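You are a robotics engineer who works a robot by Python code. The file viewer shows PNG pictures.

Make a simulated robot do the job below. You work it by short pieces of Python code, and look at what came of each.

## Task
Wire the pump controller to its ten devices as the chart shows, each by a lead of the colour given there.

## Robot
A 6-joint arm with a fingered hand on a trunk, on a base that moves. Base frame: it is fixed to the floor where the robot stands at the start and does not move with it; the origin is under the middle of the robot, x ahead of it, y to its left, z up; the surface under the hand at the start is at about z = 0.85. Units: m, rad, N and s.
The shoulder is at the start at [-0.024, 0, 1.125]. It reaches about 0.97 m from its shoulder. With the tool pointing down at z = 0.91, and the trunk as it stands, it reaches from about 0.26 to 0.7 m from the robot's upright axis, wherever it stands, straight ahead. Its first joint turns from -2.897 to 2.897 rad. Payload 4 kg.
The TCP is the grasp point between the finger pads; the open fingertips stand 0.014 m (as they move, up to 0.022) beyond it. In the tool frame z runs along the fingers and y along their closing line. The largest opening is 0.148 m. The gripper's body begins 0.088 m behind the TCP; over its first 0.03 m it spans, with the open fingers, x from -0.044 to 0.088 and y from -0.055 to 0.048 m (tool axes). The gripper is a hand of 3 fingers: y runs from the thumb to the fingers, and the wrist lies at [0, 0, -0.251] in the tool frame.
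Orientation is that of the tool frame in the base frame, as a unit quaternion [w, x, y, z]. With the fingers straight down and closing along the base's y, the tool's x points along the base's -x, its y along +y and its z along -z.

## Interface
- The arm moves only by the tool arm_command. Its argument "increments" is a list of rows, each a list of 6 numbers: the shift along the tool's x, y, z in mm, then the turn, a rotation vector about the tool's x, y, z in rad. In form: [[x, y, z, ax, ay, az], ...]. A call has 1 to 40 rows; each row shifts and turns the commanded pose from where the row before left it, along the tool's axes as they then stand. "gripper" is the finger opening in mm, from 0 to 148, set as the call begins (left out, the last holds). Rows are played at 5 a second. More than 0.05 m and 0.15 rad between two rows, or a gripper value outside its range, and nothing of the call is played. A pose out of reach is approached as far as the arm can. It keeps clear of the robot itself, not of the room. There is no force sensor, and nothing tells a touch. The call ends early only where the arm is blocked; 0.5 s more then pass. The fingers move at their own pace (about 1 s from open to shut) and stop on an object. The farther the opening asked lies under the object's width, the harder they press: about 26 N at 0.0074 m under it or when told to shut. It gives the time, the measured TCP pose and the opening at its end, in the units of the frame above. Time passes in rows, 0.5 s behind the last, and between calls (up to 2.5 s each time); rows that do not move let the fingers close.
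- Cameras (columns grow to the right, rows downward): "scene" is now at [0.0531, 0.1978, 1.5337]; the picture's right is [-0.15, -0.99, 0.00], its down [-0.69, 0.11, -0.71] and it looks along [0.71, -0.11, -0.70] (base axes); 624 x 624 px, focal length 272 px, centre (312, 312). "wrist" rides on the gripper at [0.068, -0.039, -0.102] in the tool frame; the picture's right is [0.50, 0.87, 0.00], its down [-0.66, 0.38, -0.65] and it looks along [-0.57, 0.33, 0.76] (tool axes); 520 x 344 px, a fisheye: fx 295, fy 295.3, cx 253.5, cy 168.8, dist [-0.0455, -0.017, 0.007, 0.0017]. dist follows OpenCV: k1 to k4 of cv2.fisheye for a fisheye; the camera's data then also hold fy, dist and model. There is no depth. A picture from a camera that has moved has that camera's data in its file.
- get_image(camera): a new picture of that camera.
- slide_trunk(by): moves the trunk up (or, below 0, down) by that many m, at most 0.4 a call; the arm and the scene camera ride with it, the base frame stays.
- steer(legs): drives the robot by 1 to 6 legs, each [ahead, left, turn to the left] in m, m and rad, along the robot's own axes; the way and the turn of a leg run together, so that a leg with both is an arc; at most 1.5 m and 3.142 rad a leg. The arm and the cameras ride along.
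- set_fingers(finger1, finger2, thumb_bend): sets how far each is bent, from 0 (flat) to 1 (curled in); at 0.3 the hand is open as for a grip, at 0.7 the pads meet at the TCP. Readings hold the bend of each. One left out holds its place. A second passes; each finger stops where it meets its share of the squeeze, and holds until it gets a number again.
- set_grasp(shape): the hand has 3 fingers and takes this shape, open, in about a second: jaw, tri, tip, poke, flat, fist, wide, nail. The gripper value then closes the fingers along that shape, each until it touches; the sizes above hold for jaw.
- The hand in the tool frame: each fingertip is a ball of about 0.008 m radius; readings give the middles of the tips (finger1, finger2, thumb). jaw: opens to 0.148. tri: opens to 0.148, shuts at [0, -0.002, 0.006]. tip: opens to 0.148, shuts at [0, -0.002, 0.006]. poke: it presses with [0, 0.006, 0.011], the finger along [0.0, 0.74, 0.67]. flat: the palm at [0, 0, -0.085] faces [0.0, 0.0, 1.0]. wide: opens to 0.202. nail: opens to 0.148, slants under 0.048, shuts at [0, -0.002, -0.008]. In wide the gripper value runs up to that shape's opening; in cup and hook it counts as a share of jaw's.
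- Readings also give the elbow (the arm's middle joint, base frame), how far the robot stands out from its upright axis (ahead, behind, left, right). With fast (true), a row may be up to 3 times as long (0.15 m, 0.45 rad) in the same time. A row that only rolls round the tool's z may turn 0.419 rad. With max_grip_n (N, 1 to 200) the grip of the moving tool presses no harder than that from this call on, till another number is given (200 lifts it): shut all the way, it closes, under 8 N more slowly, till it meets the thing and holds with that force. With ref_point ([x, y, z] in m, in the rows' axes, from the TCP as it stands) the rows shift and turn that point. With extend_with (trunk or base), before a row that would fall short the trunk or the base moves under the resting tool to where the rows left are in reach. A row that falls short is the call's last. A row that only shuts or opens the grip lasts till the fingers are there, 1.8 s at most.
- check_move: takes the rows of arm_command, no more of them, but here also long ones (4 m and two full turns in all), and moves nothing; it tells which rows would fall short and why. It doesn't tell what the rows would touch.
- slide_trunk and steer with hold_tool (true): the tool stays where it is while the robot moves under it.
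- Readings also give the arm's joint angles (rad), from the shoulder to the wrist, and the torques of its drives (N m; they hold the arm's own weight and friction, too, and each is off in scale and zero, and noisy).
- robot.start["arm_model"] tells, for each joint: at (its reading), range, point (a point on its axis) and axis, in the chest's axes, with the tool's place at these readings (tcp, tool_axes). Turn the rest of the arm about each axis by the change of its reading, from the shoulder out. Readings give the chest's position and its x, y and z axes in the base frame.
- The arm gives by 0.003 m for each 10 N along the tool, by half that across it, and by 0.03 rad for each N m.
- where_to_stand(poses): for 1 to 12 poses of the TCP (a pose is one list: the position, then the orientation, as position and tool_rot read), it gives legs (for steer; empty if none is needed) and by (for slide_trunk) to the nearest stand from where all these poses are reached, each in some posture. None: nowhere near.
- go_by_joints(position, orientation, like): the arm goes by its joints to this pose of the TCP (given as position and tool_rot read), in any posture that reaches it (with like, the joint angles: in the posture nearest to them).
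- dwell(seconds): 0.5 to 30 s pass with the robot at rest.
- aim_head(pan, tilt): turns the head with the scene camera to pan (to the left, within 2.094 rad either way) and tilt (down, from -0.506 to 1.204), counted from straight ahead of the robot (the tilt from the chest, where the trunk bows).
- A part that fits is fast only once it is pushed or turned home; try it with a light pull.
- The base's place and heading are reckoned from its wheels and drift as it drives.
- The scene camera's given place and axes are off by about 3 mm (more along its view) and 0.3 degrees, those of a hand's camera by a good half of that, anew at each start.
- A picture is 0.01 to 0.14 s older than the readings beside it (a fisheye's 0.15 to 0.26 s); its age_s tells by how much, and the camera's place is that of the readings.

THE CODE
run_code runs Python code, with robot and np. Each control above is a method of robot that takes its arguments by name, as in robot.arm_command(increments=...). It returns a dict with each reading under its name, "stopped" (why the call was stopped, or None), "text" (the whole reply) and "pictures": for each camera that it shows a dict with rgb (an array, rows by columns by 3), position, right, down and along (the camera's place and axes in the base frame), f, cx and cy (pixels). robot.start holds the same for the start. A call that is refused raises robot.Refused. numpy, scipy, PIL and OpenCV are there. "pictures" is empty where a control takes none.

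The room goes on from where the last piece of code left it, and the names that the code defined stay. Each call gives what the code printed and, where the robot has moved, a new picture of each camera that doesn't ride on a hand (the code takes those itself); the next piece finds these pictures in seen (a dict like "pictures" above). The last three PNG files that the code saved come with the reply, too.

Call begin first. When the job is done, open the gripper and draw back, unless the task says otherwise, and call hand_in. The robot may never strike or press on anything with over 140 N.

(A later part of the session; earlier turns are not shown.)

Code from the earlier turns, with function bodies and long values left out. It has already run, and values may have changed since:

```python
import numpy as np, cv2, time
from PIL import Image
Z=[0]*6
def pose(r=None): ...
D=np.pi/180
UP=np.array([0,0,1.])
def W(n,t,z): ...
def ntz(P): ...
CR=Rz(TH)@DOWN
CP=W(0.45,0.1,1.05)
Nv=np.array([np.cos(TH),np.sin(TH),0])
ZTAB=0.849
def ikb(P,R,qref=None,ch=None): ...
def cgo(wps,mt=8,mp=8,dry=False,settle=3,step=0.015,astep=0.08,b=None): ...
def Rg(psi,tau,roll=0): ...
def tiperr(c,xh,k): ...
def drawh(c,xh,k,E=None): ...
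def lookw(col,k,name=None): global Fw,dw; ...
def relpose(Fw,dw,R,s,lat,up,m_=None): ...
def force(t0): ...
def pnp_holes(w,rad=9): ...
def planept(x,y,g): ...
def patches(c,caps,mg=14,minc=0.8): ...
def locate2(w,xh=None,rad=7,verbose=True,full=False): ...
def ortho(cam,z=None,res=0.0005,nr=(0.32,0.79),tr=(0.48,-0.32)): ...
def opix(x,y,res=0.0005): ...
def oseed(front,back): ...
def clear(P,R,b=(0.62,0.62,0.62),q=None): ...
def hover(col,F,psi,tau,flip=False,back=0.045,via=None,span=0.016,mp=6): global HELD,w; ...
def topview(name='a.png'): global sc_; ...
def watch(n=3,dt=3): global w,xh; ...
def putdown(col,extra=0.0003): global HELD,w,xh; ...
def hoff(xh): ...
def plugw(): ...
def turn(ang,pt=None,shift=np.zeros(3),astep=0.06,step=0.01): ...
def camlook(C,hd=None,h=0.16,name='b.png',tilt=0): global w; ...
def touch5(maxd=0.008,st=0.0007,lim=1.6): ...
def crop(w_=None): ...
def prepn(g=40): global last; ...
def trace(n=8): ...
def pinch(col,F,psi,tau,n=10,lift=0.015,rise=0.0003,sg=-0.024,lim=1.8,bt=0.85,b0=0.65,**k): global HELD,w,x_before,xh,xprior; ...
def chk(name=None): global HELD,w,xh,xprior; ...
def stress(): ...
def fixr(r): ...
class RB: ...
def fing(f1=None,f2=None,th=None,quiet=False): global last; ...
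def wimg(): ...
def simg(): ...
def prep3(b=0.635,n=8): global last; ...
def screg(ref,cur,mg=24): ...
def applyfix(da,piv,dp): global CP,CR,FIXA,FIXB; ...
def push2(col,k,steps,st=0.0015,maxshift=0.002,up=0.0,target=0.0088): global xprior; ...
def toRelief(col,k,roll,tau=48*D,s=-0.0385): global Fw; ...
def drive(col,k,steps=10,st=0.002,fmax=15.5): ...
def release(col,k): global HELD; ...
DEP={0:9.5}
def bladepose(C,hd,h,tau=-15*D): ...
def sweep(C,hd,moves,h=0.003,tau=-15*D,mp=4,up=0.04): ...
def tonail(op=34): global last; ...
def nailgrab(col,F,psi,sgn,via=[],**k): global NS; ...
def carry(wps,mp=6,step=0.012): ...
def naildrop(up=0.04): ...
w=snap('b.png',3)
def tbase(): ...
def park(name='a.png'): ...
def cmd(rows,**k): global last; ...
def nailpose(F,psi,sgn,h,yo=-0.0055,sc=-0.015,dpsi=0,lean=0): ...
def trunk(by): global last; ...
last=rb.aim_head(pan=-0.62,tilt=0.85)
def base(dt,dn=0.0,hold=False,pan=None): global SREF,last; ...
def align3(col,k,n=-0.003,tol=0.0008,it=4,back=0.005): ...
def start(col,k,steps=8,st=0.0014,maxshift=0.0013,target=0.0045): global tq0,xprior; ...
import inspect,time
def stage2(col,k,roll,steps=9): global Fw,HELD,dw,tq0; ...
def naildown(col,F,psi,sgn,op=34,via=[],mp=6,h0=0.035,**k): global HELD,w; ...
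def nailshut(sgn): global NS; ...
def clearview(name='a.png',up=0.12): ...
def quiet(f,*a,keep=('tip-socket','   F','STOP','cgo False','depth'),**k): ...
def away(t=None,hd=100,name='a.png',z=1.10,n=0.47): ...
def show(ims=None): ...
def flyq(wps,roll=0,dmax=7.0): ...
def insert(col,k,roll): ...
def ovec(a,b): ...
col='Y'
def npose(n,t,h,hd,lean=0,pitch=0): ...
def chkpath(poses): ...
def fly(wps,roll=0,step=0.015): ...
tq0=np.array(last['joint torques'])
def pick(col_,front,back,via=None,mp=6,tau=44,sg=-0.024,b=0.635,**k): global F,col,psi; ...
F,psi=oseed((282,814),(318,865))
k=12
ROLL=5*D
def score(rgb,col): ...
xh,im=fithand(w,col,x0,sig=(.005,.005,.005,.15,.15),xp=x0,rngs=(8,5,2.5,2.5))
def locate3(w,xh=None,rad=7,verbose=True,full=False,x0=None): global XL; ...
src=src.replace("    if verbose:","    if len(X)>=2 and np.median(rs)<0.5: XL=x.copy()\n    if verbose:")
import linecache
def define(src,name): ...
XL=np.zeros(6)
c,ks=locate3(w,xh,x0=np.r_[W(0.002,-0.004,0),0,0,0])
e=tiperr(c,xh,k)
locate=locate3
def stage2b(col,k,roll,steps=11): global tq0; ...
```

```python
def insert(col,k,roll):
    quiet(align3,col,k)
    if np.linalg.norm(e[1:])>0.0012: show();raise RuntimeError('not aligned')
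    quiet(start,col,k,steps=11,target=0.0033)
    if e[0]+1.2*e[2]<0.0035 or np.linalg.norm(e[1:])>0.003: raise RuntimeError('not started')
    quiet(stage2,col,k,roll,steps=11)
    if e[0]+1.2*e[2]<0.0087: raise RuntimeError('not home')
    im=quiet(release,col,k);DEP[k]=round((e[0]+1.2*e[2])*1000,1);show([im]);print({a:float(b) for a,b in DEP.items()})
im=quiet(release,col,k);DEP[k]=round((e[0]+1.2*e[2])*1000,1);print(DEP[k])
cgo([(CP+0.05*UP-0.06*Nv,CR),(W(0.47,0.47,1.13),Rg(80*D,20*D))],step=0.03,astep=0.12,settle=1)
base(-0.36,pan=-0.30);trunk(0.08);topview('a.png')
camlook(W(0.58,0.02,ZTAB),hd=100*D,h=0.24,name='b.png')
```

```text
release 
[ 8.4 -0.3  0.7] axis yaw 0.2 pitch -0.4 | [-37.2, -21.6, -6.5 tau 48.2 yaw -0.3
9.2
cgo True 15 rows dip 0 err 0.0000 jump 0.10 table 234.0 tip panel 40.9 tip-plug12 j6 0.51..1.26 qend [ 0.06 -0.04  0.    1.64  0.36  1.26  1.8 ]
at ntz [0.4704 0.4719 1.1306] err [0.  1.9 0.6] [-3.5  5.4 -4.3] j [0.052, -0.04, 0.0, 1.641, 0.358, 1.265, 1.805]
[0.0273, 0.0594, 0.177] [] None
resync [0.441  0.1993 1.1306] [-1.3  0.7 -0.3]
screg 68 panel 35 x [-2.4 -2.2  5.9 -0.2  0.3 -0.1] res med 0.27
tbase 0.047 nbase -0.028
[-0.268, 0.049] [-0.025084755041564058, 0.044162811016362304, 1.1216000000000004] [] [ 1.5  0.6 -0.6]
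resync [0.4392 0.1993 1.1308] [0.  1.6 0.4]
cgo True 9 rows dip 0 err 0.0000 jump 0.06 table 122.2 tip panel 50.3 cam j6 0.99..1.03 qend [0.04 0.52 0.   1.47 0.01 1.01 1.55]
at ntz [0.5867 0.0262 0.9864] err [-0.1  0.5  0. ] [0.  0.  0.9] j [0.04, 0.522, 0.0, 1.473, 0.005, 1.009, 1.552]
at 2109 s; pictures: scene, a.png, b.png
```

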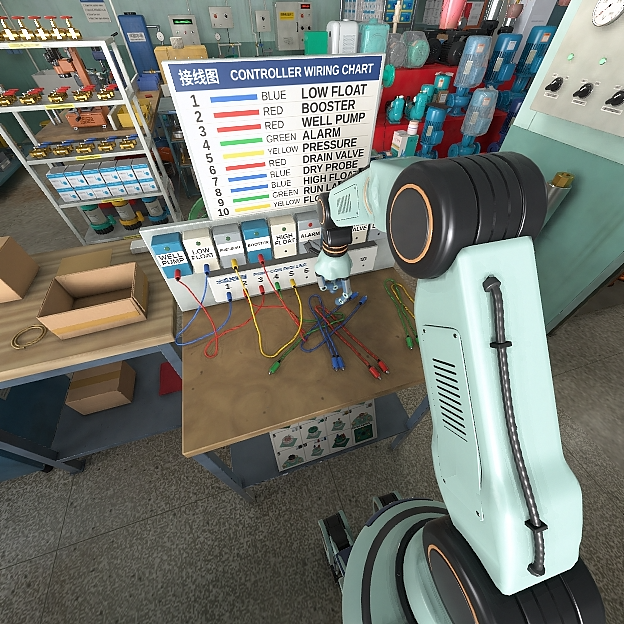

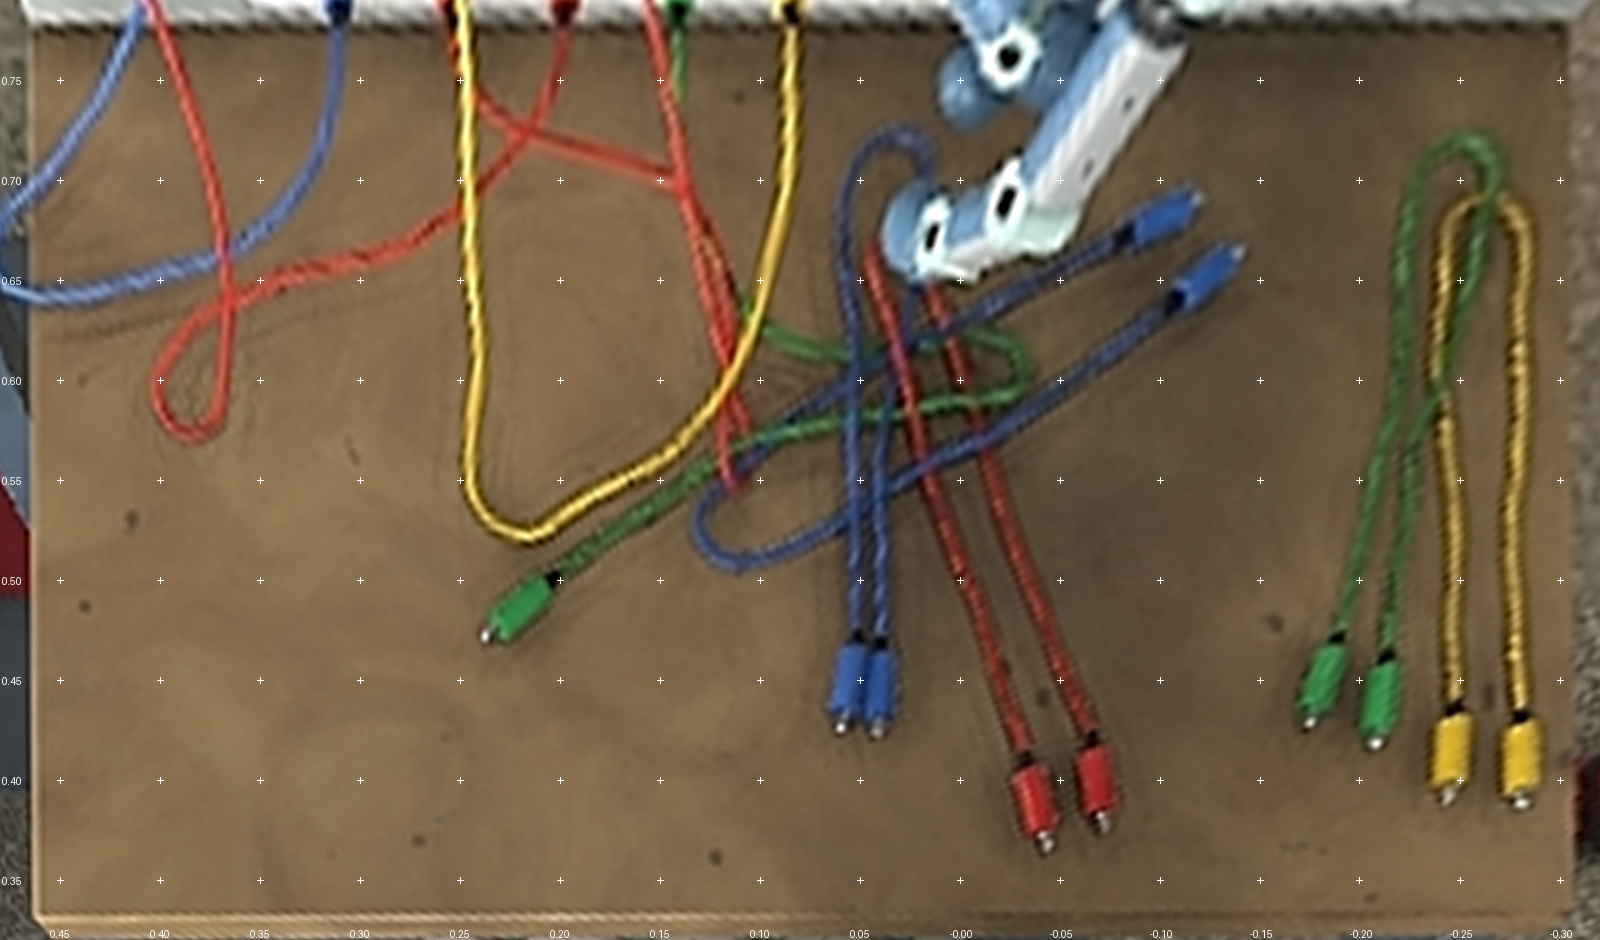

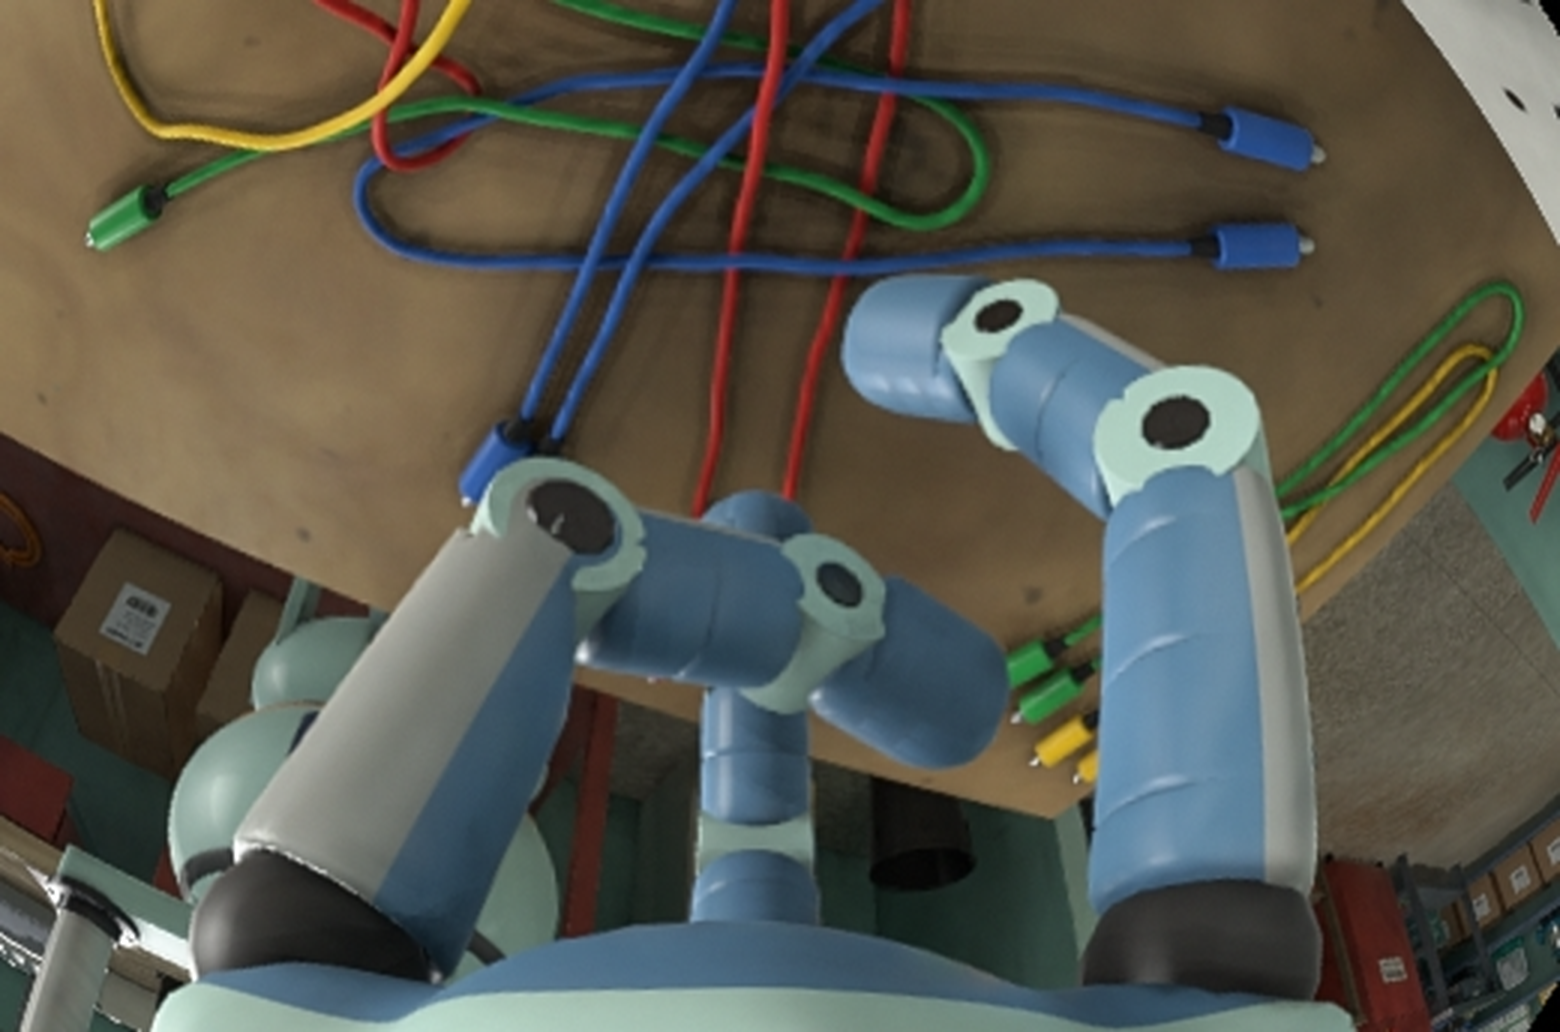

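```python
XL=np.zeros(6)
fing(0.70,0.70,None)
C=W(0.392,0.05,0)
cgo([(W(0.48,0.04,1.0),CR),bladepose(C,101.5*D,0.06)],step=0.03,astep=0.12,settle=0)
sweep(C,101.5*D,[W(0.020,0,0),W(0.024,0.012,0),W(0.034,0.030,0),W(0.05,0.042,0)])
tonail(28)
cgo([(W(0.47,0.13,1.10),Rg(150*D,0))],step=0.03,astep=0.12,settle=1);topview()
```

```text
bend [0.69, 0.7, 1.0] [[7.5, 5.5, 5.6], [-7.9, 3.9, 5.6], [0.0, 29.0, -38.4]] 
cgo True 8 rows dip 0 err 0.0000 jump 0.19 table 61.9 tip panel 77.0 cam j6 0.63..0.96 qend [-0.2   0.26  0.    2.23 -0.5   0.63  2.19]
at ntz [0.3902 0.0549 0.9228] err [-1.7 -0.8 -1.5] [ 2.2 -3.3  5. ] j [-0.197, 0.257, 0.0, 2.234, -0.504, 0.621, 2.19]
cgo True 3 rows dip 0 err 0.0000 jump 0.03 table 23.9 tip panel 205.9 cam-plug4 j6 0.54..0.60 qend [-0.19  0.35  0.    2.24 -0.58  0.54  2.28]
at ntz [0.391  0.0545 0.8862] err [-0.7 -1.1 -0.1] [-2.1  0.3  4.4] j [-0.192, 0.351, 0.0, 2.239, -0.578, 0.538, 2.276]
down [ 0.3  0.2 -0.4]
swept [0.7 0.1 1.9]
cgo True 8 rows dip 0 err 0.0000 jump 0.18 table 74.9 dip panel 151.4 cam-plug13 j6 0.74..1.12 qend [-0.2   0.13  0.    1.76 -0.03  1.12  0.93]
at ntz [0.4715 0.1311 1.1003] err [1.2 1.4 0.3] [-0.7 -2.7  3. ] j [-0.199, 0.131, 0.0, 1.756, -0.033, 1.115, 0.93]
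at 2131 s; pictures: scene, a.png
```

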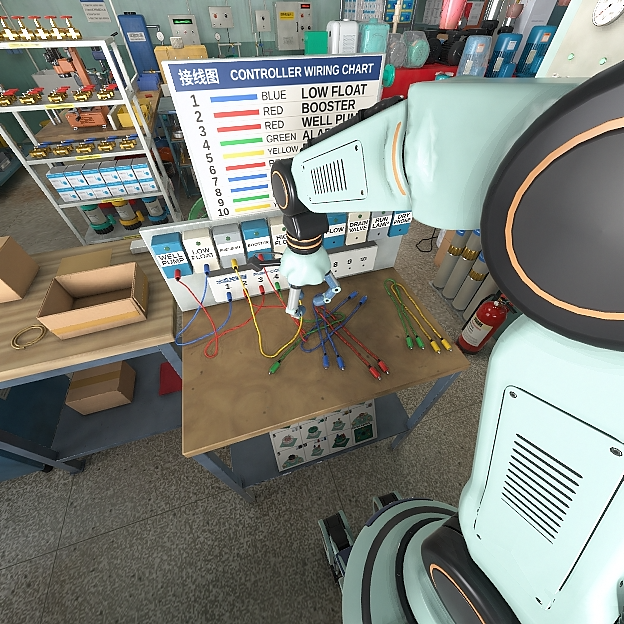

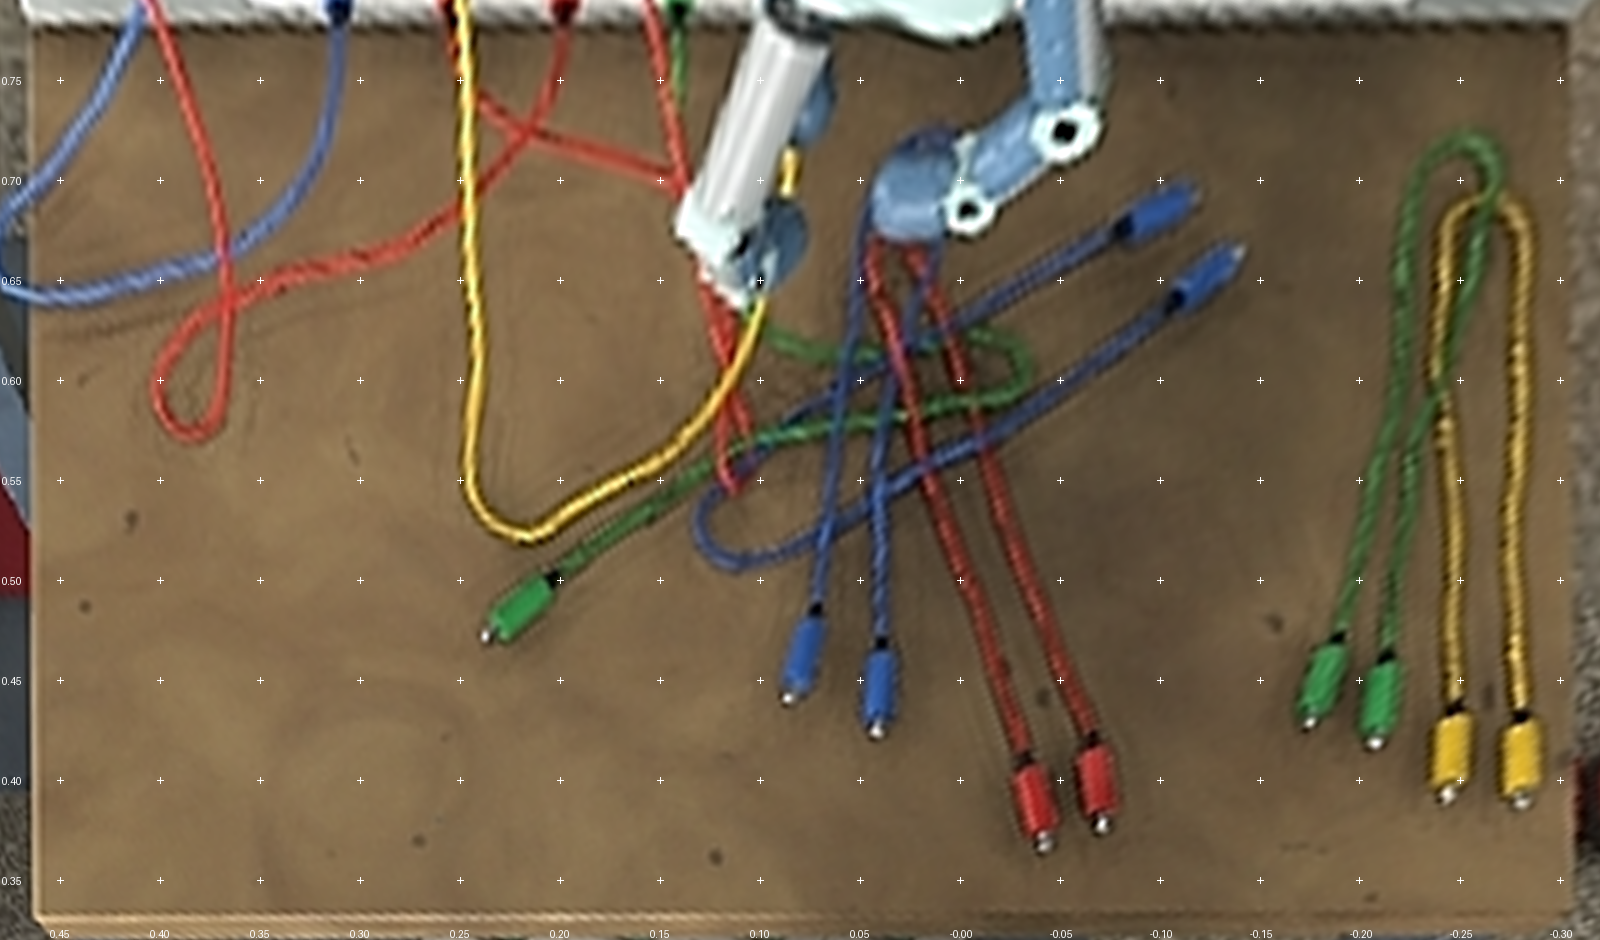

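```python
def ngrab(col_,front,back,sgn,op=28,up=0.09,**k):
    global col,F,psi
    col=col_;F,psi=oseed(front,back) if back is not None else front;print(ntz(F),psi/D)
    F,psi=quiet(naildown,col,F,psi,sgn,op=op,via=[nailpose(F,psi,sgn,up,**{a:b for a,b in k.items() if a in('lean','sc','dpsi')})],keep=('touch','no touch','cgo False','fit'),**k)
    if pose()[0][2]>0.8555+0.02*abs(k.get('lean',0)): raise RuntimeError('a finger stands on something')
    nailshut(sgn)
def zoom(name='b.png',box=(150,230,480,460),sc=4):
    im=Image.fromarray(simg()['rgb']).crop(box);im=im.resize((im.width*sc,im.height*sc),Image.LANCZOS)
    if name: im.save(name)
    return im
ngrab('B',(793,686),(812,619),-1)
carry([(0.49,0.06,0.10,172),(0.55,0.03,0.22,172),(0.58,0.0,0.32,165)],step=0.025);zoom('a.png')
carry([(0.57,-0.01,0.42,160,10)],step=0.02);zoom('b.png')
```

```text
[0.4493 0.0828 0.856 ] 175.65459257815803
naildown 
fit ntz [0.448  0.0806 0.8556] psi 175.9 pitch 0.7 {0: (47, 0.06), 1: (7, 0.01), 3: (9, 0.41), 4: (6, 0.1)}
fit ntz [0.4479 0.0809 0.8551] psi 175.8 pitch 0.8 {0: (42, 0.06), 1: (9, -0.03), 3: (8, 0.1), 4: (6, 0.1)}
touch after 4.9 mm [2.03 0.06 0.  ] z 0.8496
   2145.8 [0.74, 0.72, 0.58] [[8.7, 6.4, -10.0], [-11.3, 9.4, -9.3], [0.0, -16.6, -7.8]] [-0.93, -17.58, 0.32, -4.86, 0.15, 0.08, 0.02]
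gap 0.0149
cgo True 15 rows dip 0 err 0.0000 jump 0.09 table 34.8 dip panel 48.7 cam j6 0.56..1.45 qend [0.1  0.38 0.   1.17 0.01 1.45 1.93]
at ntz [ 0.5768 -0.0046  1.1719] err [-1.2 -1.3  0.9] [0.2 2.  6.4] j [0.099, 0.374, 0.0, 1.173, 0.016, 1.454, 1.927]
cgo True 6 rows dip 0 err 0.0000 jump 0.03 table 334.0 dip panel 53.7 cam j6 1.46..1.48 qend [0.13 0.24 0.   1.12 0.04 1.48 1.99]
at ntz [ 0.5671 -0.0138  1.2715] err [-0.8 -0.6  0.9] [-1.6  5.2 -0.9] j [0.134, 0.237, 0.0, 1.112, 0.04, 1.485, 1.988]
at 2152 s; pictures: scene, a.png, b.png
```

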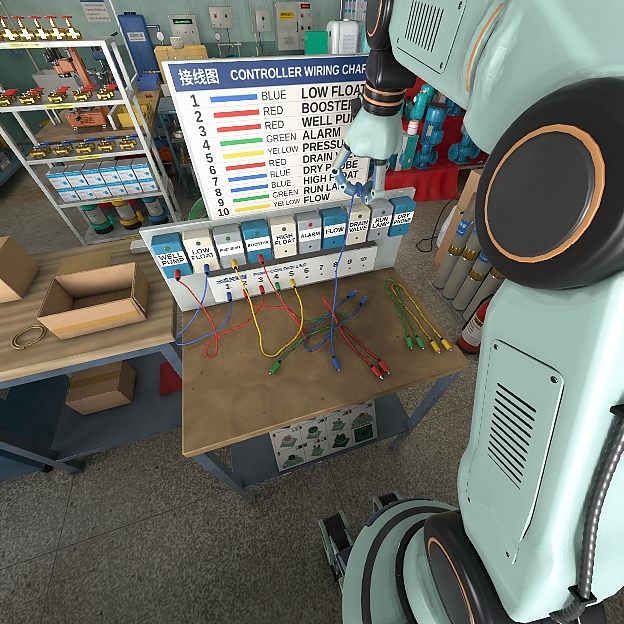

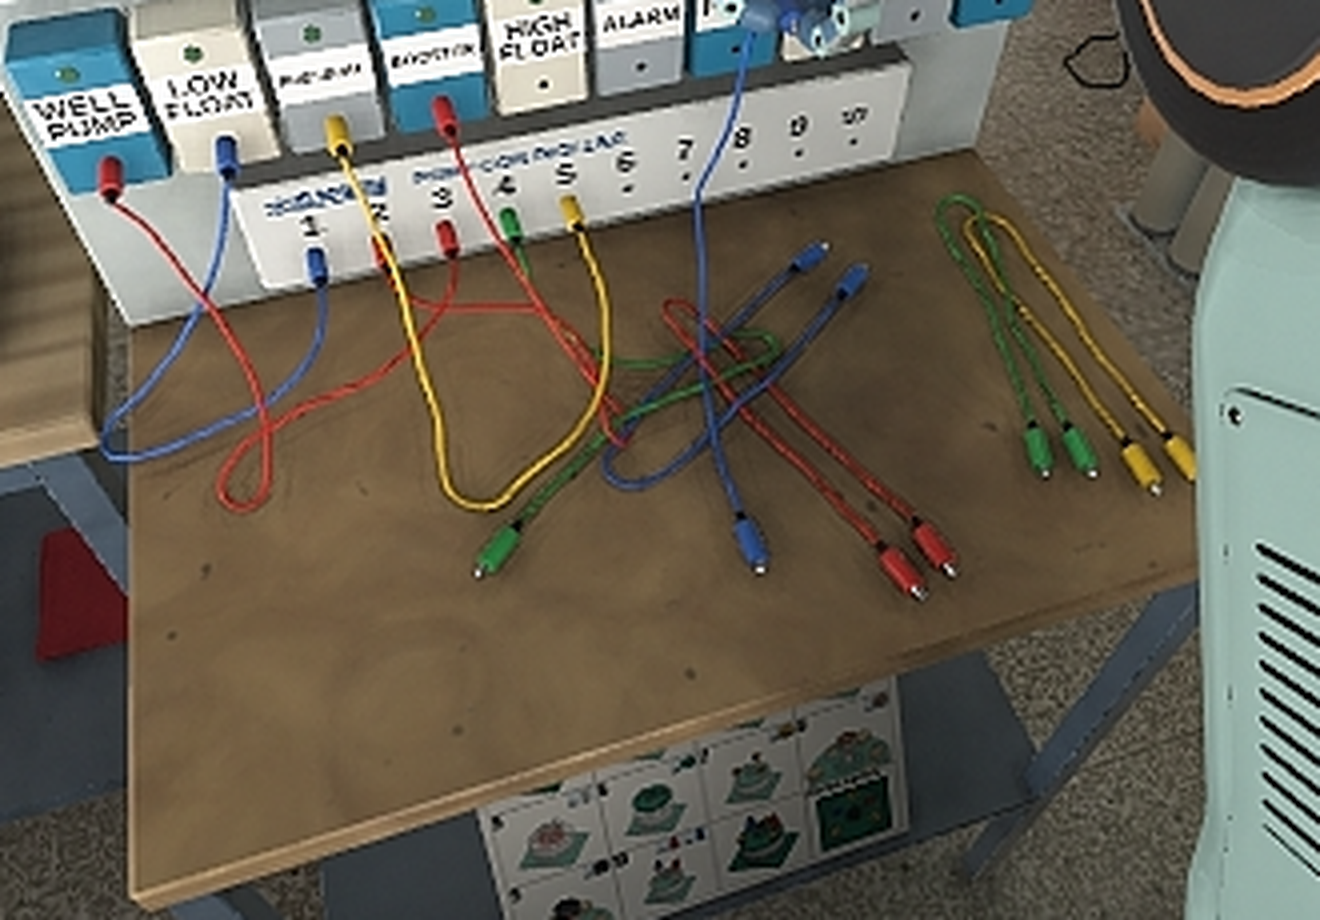

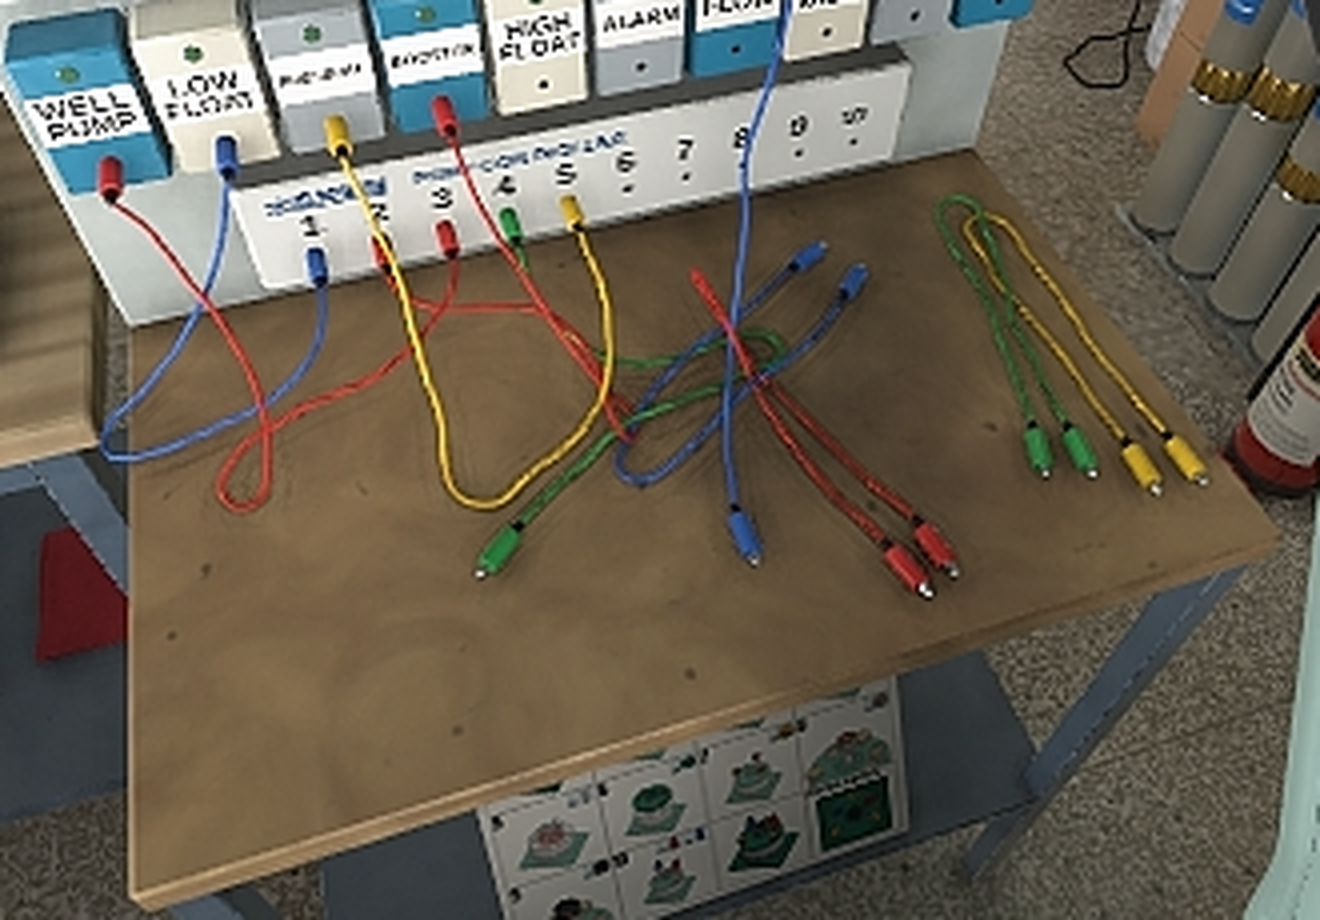

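```python
ims=[]
for p in [(0.57,-0.01,0.50,160,22),(0.57,-0.01,0.57,160,32),(0.56,-0.01,0.63,160,40),(0.55,-0.01,0.69,160,46)]:
    quiet(carry,[p],step=0.015,keep=('cgo False',));cmd([Z]*2);ims.append(np.array(zoom(None,(290,240,410,400),4)))
Image.fromarray(np.hstack(ims)).save('a.png')
```

```text
carry 
carry 
carry 
carry
at 2166 s; pictures: scene, a.png
```

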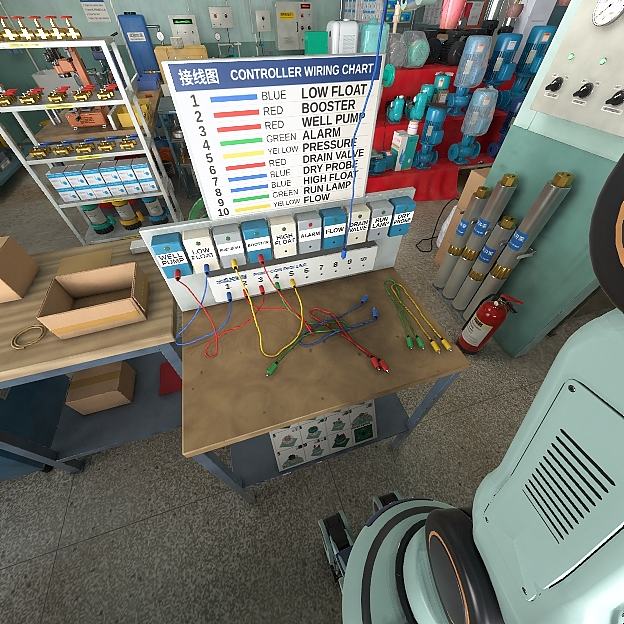

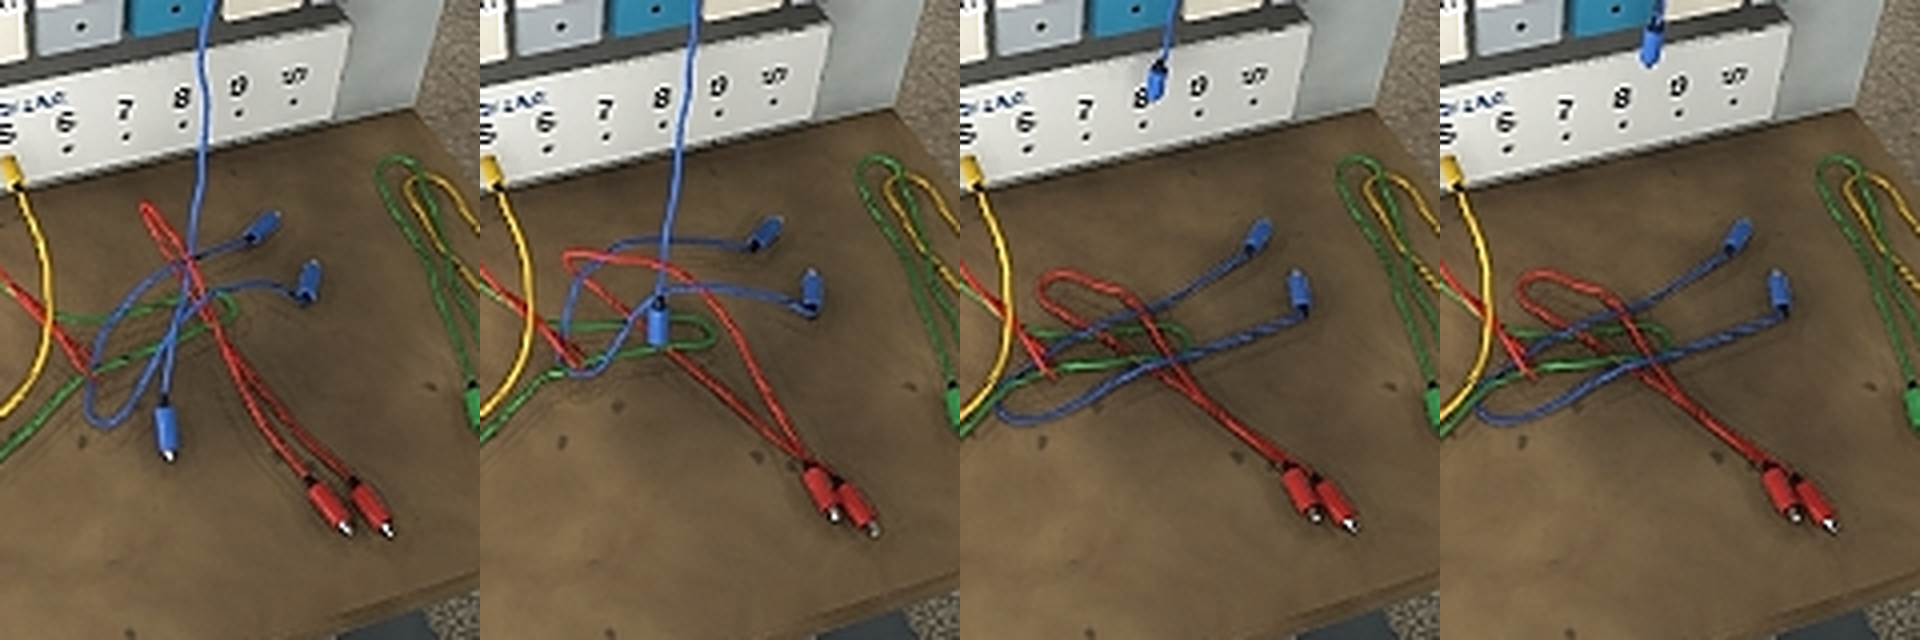

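```python
carry([(0.44,-0.05,0.68,140,30)],step=0.015)
base(0.45,pan=-0.55)
wp=[(0.405,0.42,0.65,125,18),(0.40,0.42,0.60,125,14),(0.395,0.38,0.555,125,10),(0.39,0.30,0.49,125,5),(0.385,0.19,0.40,125),(0.385,0.11,0.33,125),(0.425,0.12,0.28,120),(0.435,0.21,0.20,115),(0.445,0.31,0.11,115),(0.465,0.40,0.035,112),(0.465,0.405,0.01,112)]
for p in wp:
    P,R=npose(*p);q,e_=ikb(P,R);print(p,np.round(q,2),'%.3f'%e_)
chkpath([npose(*p) for p in wp])
```

```text
cgo True 8 rows dip 0 err 0.0000 jump 0.05 table 657.7 dip panel 179.9 tip j6 1.46..1.82 qend [0.45 0.   0.   0.69 0.28 1.82 2.18]
at ntz [ 0.4369 -0.0516  1.5296] err [-0.6  0.7  0.2] [-1.8 -2.1  1.9] j [0.447, 0.003, 0.0, 0.686, 0.281, 1.827, 2.178]
[-0.0561, 0.4956, 0.179] [] None
resync [0.3486 0.4727 1.5318] [-0.2  0.7  1.3]
screg 91 panel 65 x [-1.9  2.5  0.4  0.3 -0.7 -0.9] res med 0.22
tbase 0.496 nbase -0.018
(0.405, 0.42, 0.65, 125, 18) [ 0.34 -0.01  0.    0.74  0.16  1.97  2.49] 0.000
(0.4, 0.42, 0.6, 125, 14) [ 0.31 -0.1   0.    1.03  0.12  1.85  2.47] 0.000
(0.395, 0.38, 0.555, 125, 10) [ 0.43 -0.1   0.    1.17  0.13  1.78  2.35] 0.000
(0.39, 0.3, 0.49, 125, 5) [ 0.61 -0.03  0.    1.29  0.13  1.69  2.15] 0.000
(0.385, 0.19, 0.4, 125) [0.78 0.16 0.   1.32 0.1  1.56 1.96] 0.000
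(0.385, 0.11, 0.33, 125) [0.88 0.33 0.   1.29 0.11 1.43 1.84] 0.000
(0.425, 0.12, 0.28, 120) [0.8  0.4  0.   1.32 0.1  1.33 2.  ] 0.000
(0.435, 0.21, 0.2, 115) [0.63 0.32 0.   1.67 0.1  1.05 2.23] 0.000
(0.445, 0.31, 0.11, 115) [0.43 0.34 0.   1.91 0.08 0.76 2.42] 0.000
(0.465, 0.4, 0.035, 112) [0.22 0.46 0.   1.98 0.06 0.57 2.7 ] 0.000
(0.465, 0.405, 0.01, 112) [0.2  0.51 0.   1.98 0.06 0.51 2.71] 0.000
every row is in reach
fingertips at the last pose, as now bent (base frame): [[0.377, 0.473, 0.87], [0.369, 0.49, 0.869], [0.396, 0.489, 0.868]]
at 2180 s; pictures: scene
```

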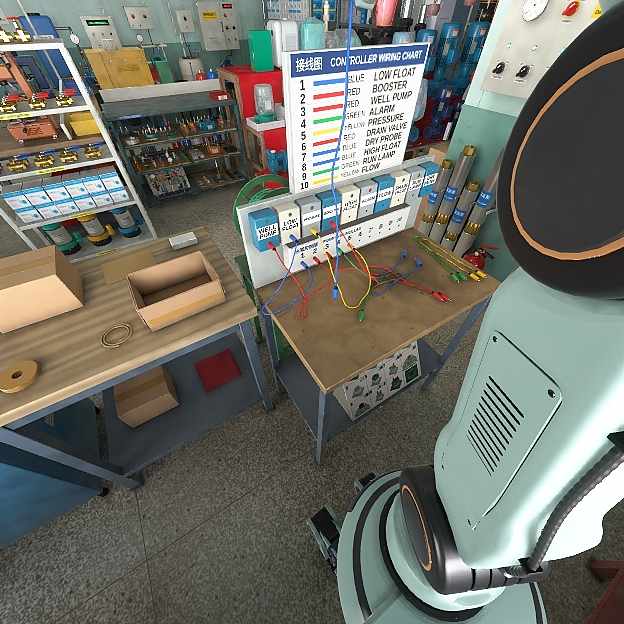

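```python
carry(wp[:1],step=0.012);cmd([Z]*6)
carry(wp[1:4],step=0.012);topview()
```

```text
cgo True 5 rows dip 0 err 0.0000 jump 0.06 table 637.7 dip panel 268.6 cam j6 1.86..1.97 qend [ 0.34 -0.01  0.    0.74  0.16  1.97  2.49]
at ntz [0.4022 0.4206 1.5001] err [0.3 2.3 0.2] [-1.3 -0.8  1.2] j [0.328, -0.01, 0.0, 0.74, 0.152, 1.974, 2.489]
cgo True 20 rows dip 0 err 0.0000 jump 0.07 table 485.5 dip panel 268.1 cam j6 1.69..1.94 qend [ 0.61 -0.03  0.    1.29  0.13  1.69  2.15]
at ntz [0.3867 0.2991 1.3393] err [ 0.2  0.8 -1.4] [ 1.7 -0.5  0.3] j [0.609, -0.026, 0.0, 1.286, 0.131, 1.695, 2.147]
at 2189 s; pictures: scene, a.png
```

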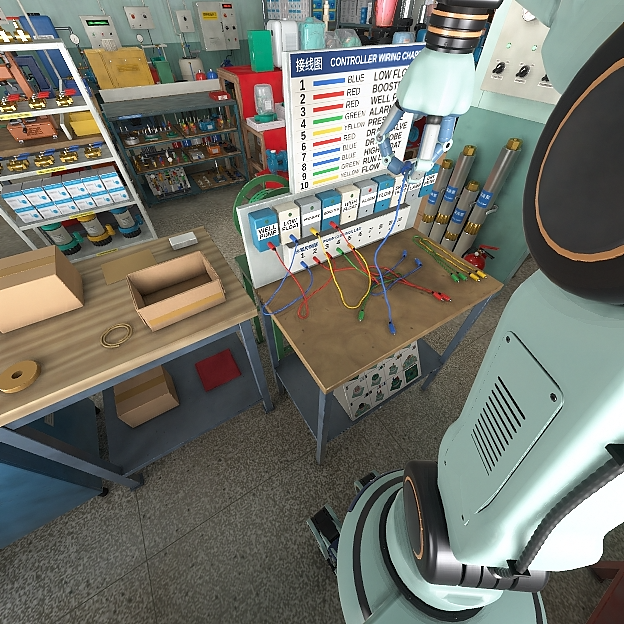

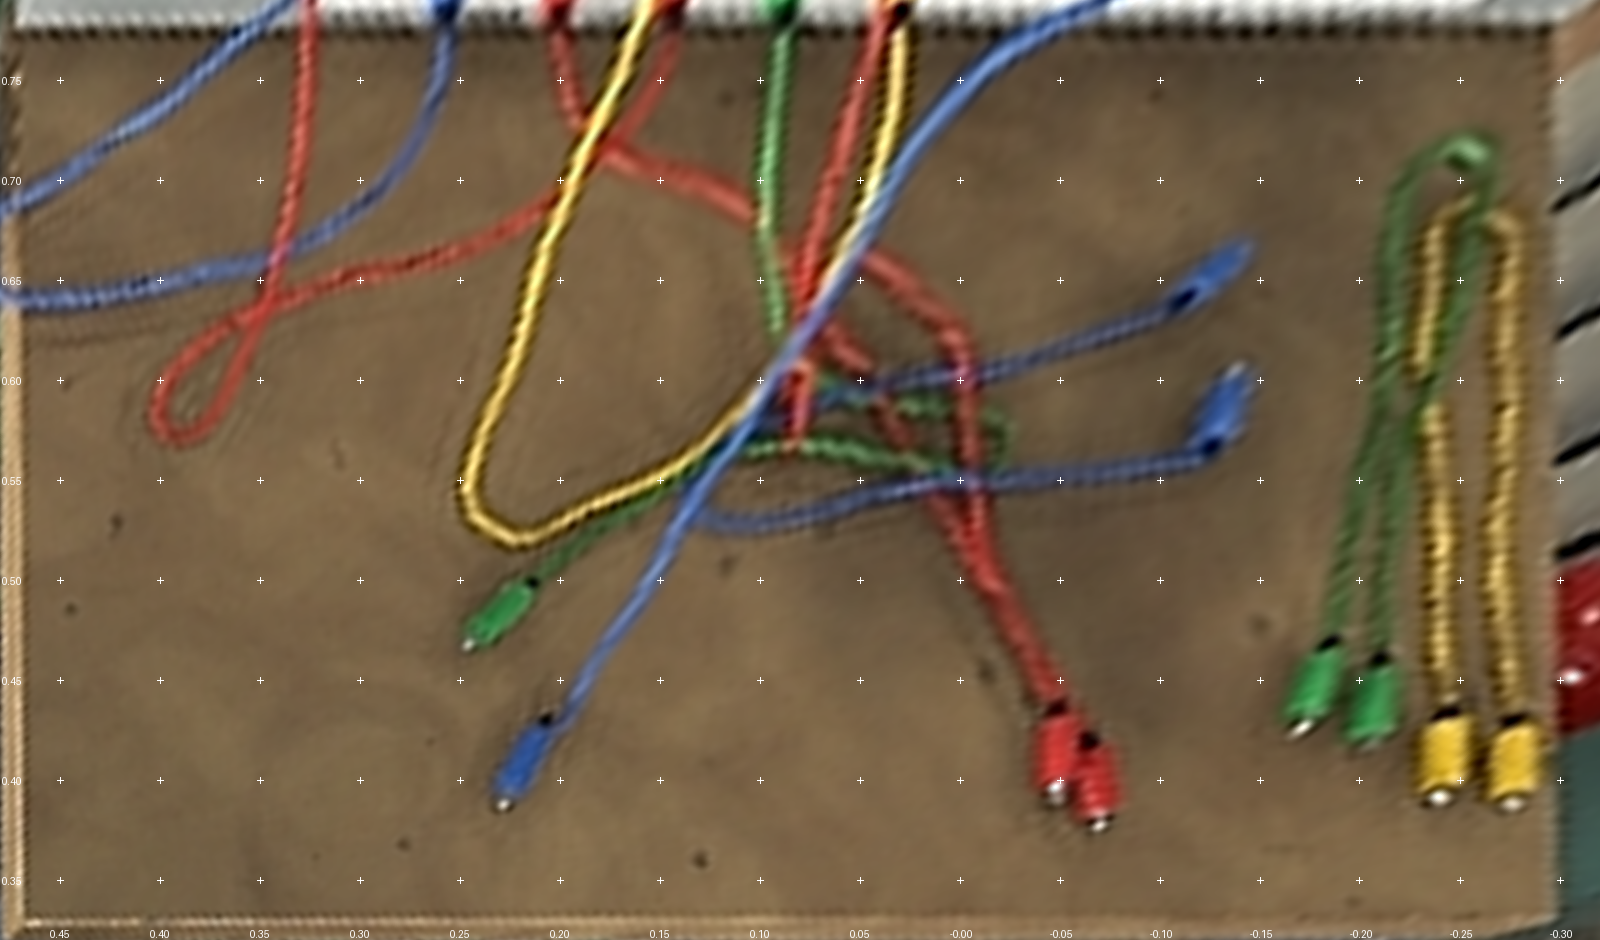

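```python
carry([(0.40,0.28,0.56,125,10),(0.405,0.30,0.63,125,18),(0.405,0.46,0.63,125,18)],step=0.012);cmd([Z]*25)
carry([(0.40,0.455,0.58,125,14),(0.395,0.445,0.53,125,10)],step=0.008);topview()
```

```text
cgo True 28 rows dip 0 err 0.0000 jump 0.06 table 495.1 dip panel 268.2 cam j6 1.71..1.98 qend [ 0.17 -0.1   0.    0.93  0.08  1.86  2.6 ]
at ntz [0.4009 0.4592 1.4798] err [-0.7  0.7 -0.1] [-1.3 -0.8  1.2] j [0.161, -0.099, 0.0, 0.927, 0.072, 1.862, 2.606]
cgo True 14 rows dip 0 err 0.0000 jump 0.04 table 522.5 dip panel 273.6 cam j6 1.68..1.85 qend [ 0.2  -0.19  0.    1.34  0.06  1.68  2.55]
at ntz [0.3922 0.4432 1.3792] err [ 0.8 -0.  -1.2] [-3.9 -2.1  1.5] j [0.192, -0.185, 0.0, 1.335, 0.056, 1.681, 2.552]
at 2207 s; pictures: scene, a.png
```

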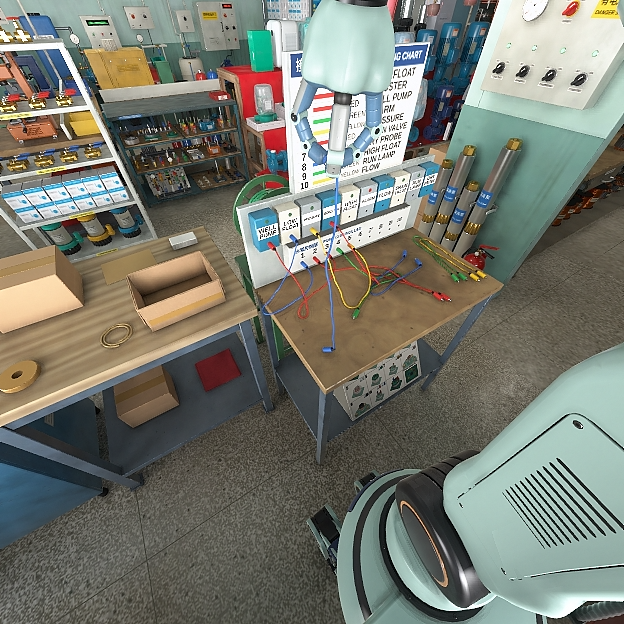

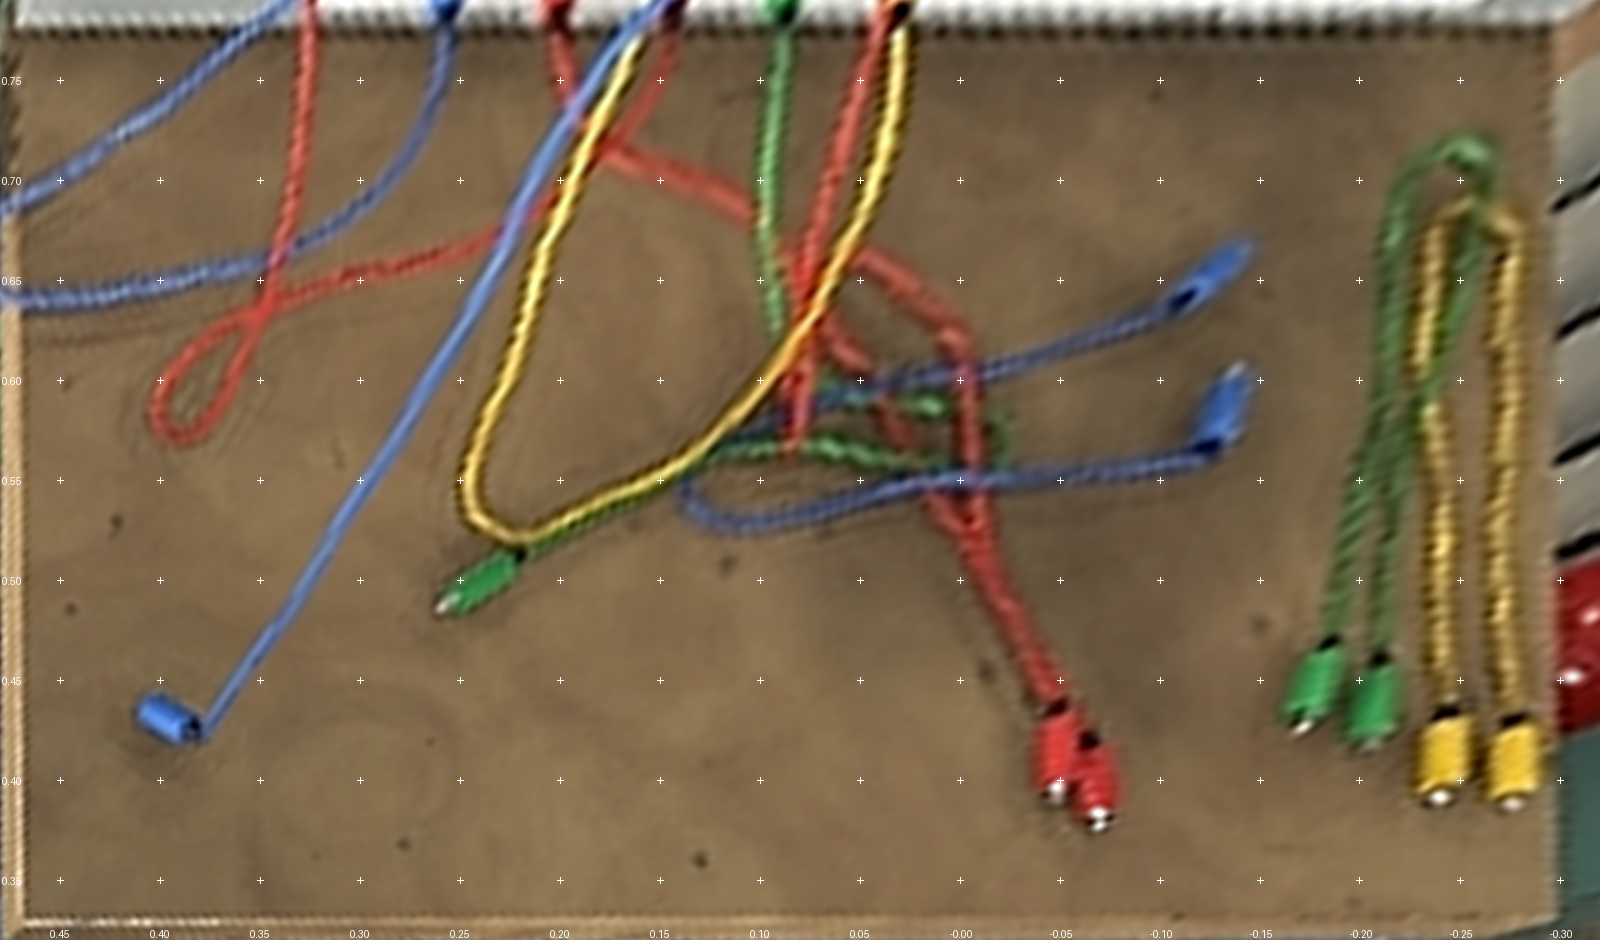

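```python
carry([(0.38,0.39,0.47,125,5),(0.375,0.29,0.39,125),(0.375,0.17,0.30,125),(0.40,0.15,0.26,120),(0.42,0.22,0.19,115),(0.45,0.30,0.11,110),(0.49,0.37,0.035,108),(0.495,0.375,0.01,108)],step=0.016)
naildrop()
cgo([(W(0.47,0.50,1.12),Rg(120*D,0))],step=0.03,astep=0.12,settle=0)
base(-0.45,pan=-0.30);topview()
camlook(W(0.60,0.0,ZTAB),hd=100*D,h=0.24,name='b.png')
```

```text
cgo True 52 rows dip 0 err 0.0000 jump 0.04 table 8.5 dip panel 129.9 cam-plug0 j6 0.59..1.67 qend [0.25 0.57 0.   1.85 0.06 0.59 2.73]
at ntz [0.4901 0.3774 0.8607] err [-1.5  2.6 -0.3] [-2.3 -3.3  1.7] j [0.246, 0.569, 0.0, 1.852, 0.059, 0.583, 2.733]
cgo True 15 rows dip 0 err 0.0000 jump 0.10 table 55.4 dip panel 107.0 cam-plug10 j6 0.68..1.16 qend [-0.01  0.1   0.    1.74 -0.    1.16  1.26]
at ntz [0.4701 0.5009 1.1188] err [-0.1  0.9 -1.2] [0.  0.  1.5] j [-0.014, 0.105, 0.0, 1.738, -0.003, 1.161, 1.258]
[0.0299, 0.0531, 0.187] [] None
resync [0.452  0.1424 1.1172] [ 1.3 -0.1 -0.5]
screg 59 panel 26 x [-1.8 -0.3  4.9 -0.4  1.2 -1.6] res med 0.60
tbase 0.044 nbase -0.018
cgo True 8 rows dip 0 err 0.0000 jump 0.07 table 133.9 dip panel 30.3 cam j6 1.06..1.14 qend [0.07 0.58 0.   1.36 0.01 1.06 1.52]
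at ntz [0.6073 0.0059 0.9849] err [ 0.6  0.3 -1.5] [-0.2  2.   0.2] j [0.07, 0.592, 0.0, 1.347, 0.009, 1.065, 1.529]
at 2234 s; pictures: scene, a.png, b.png
```

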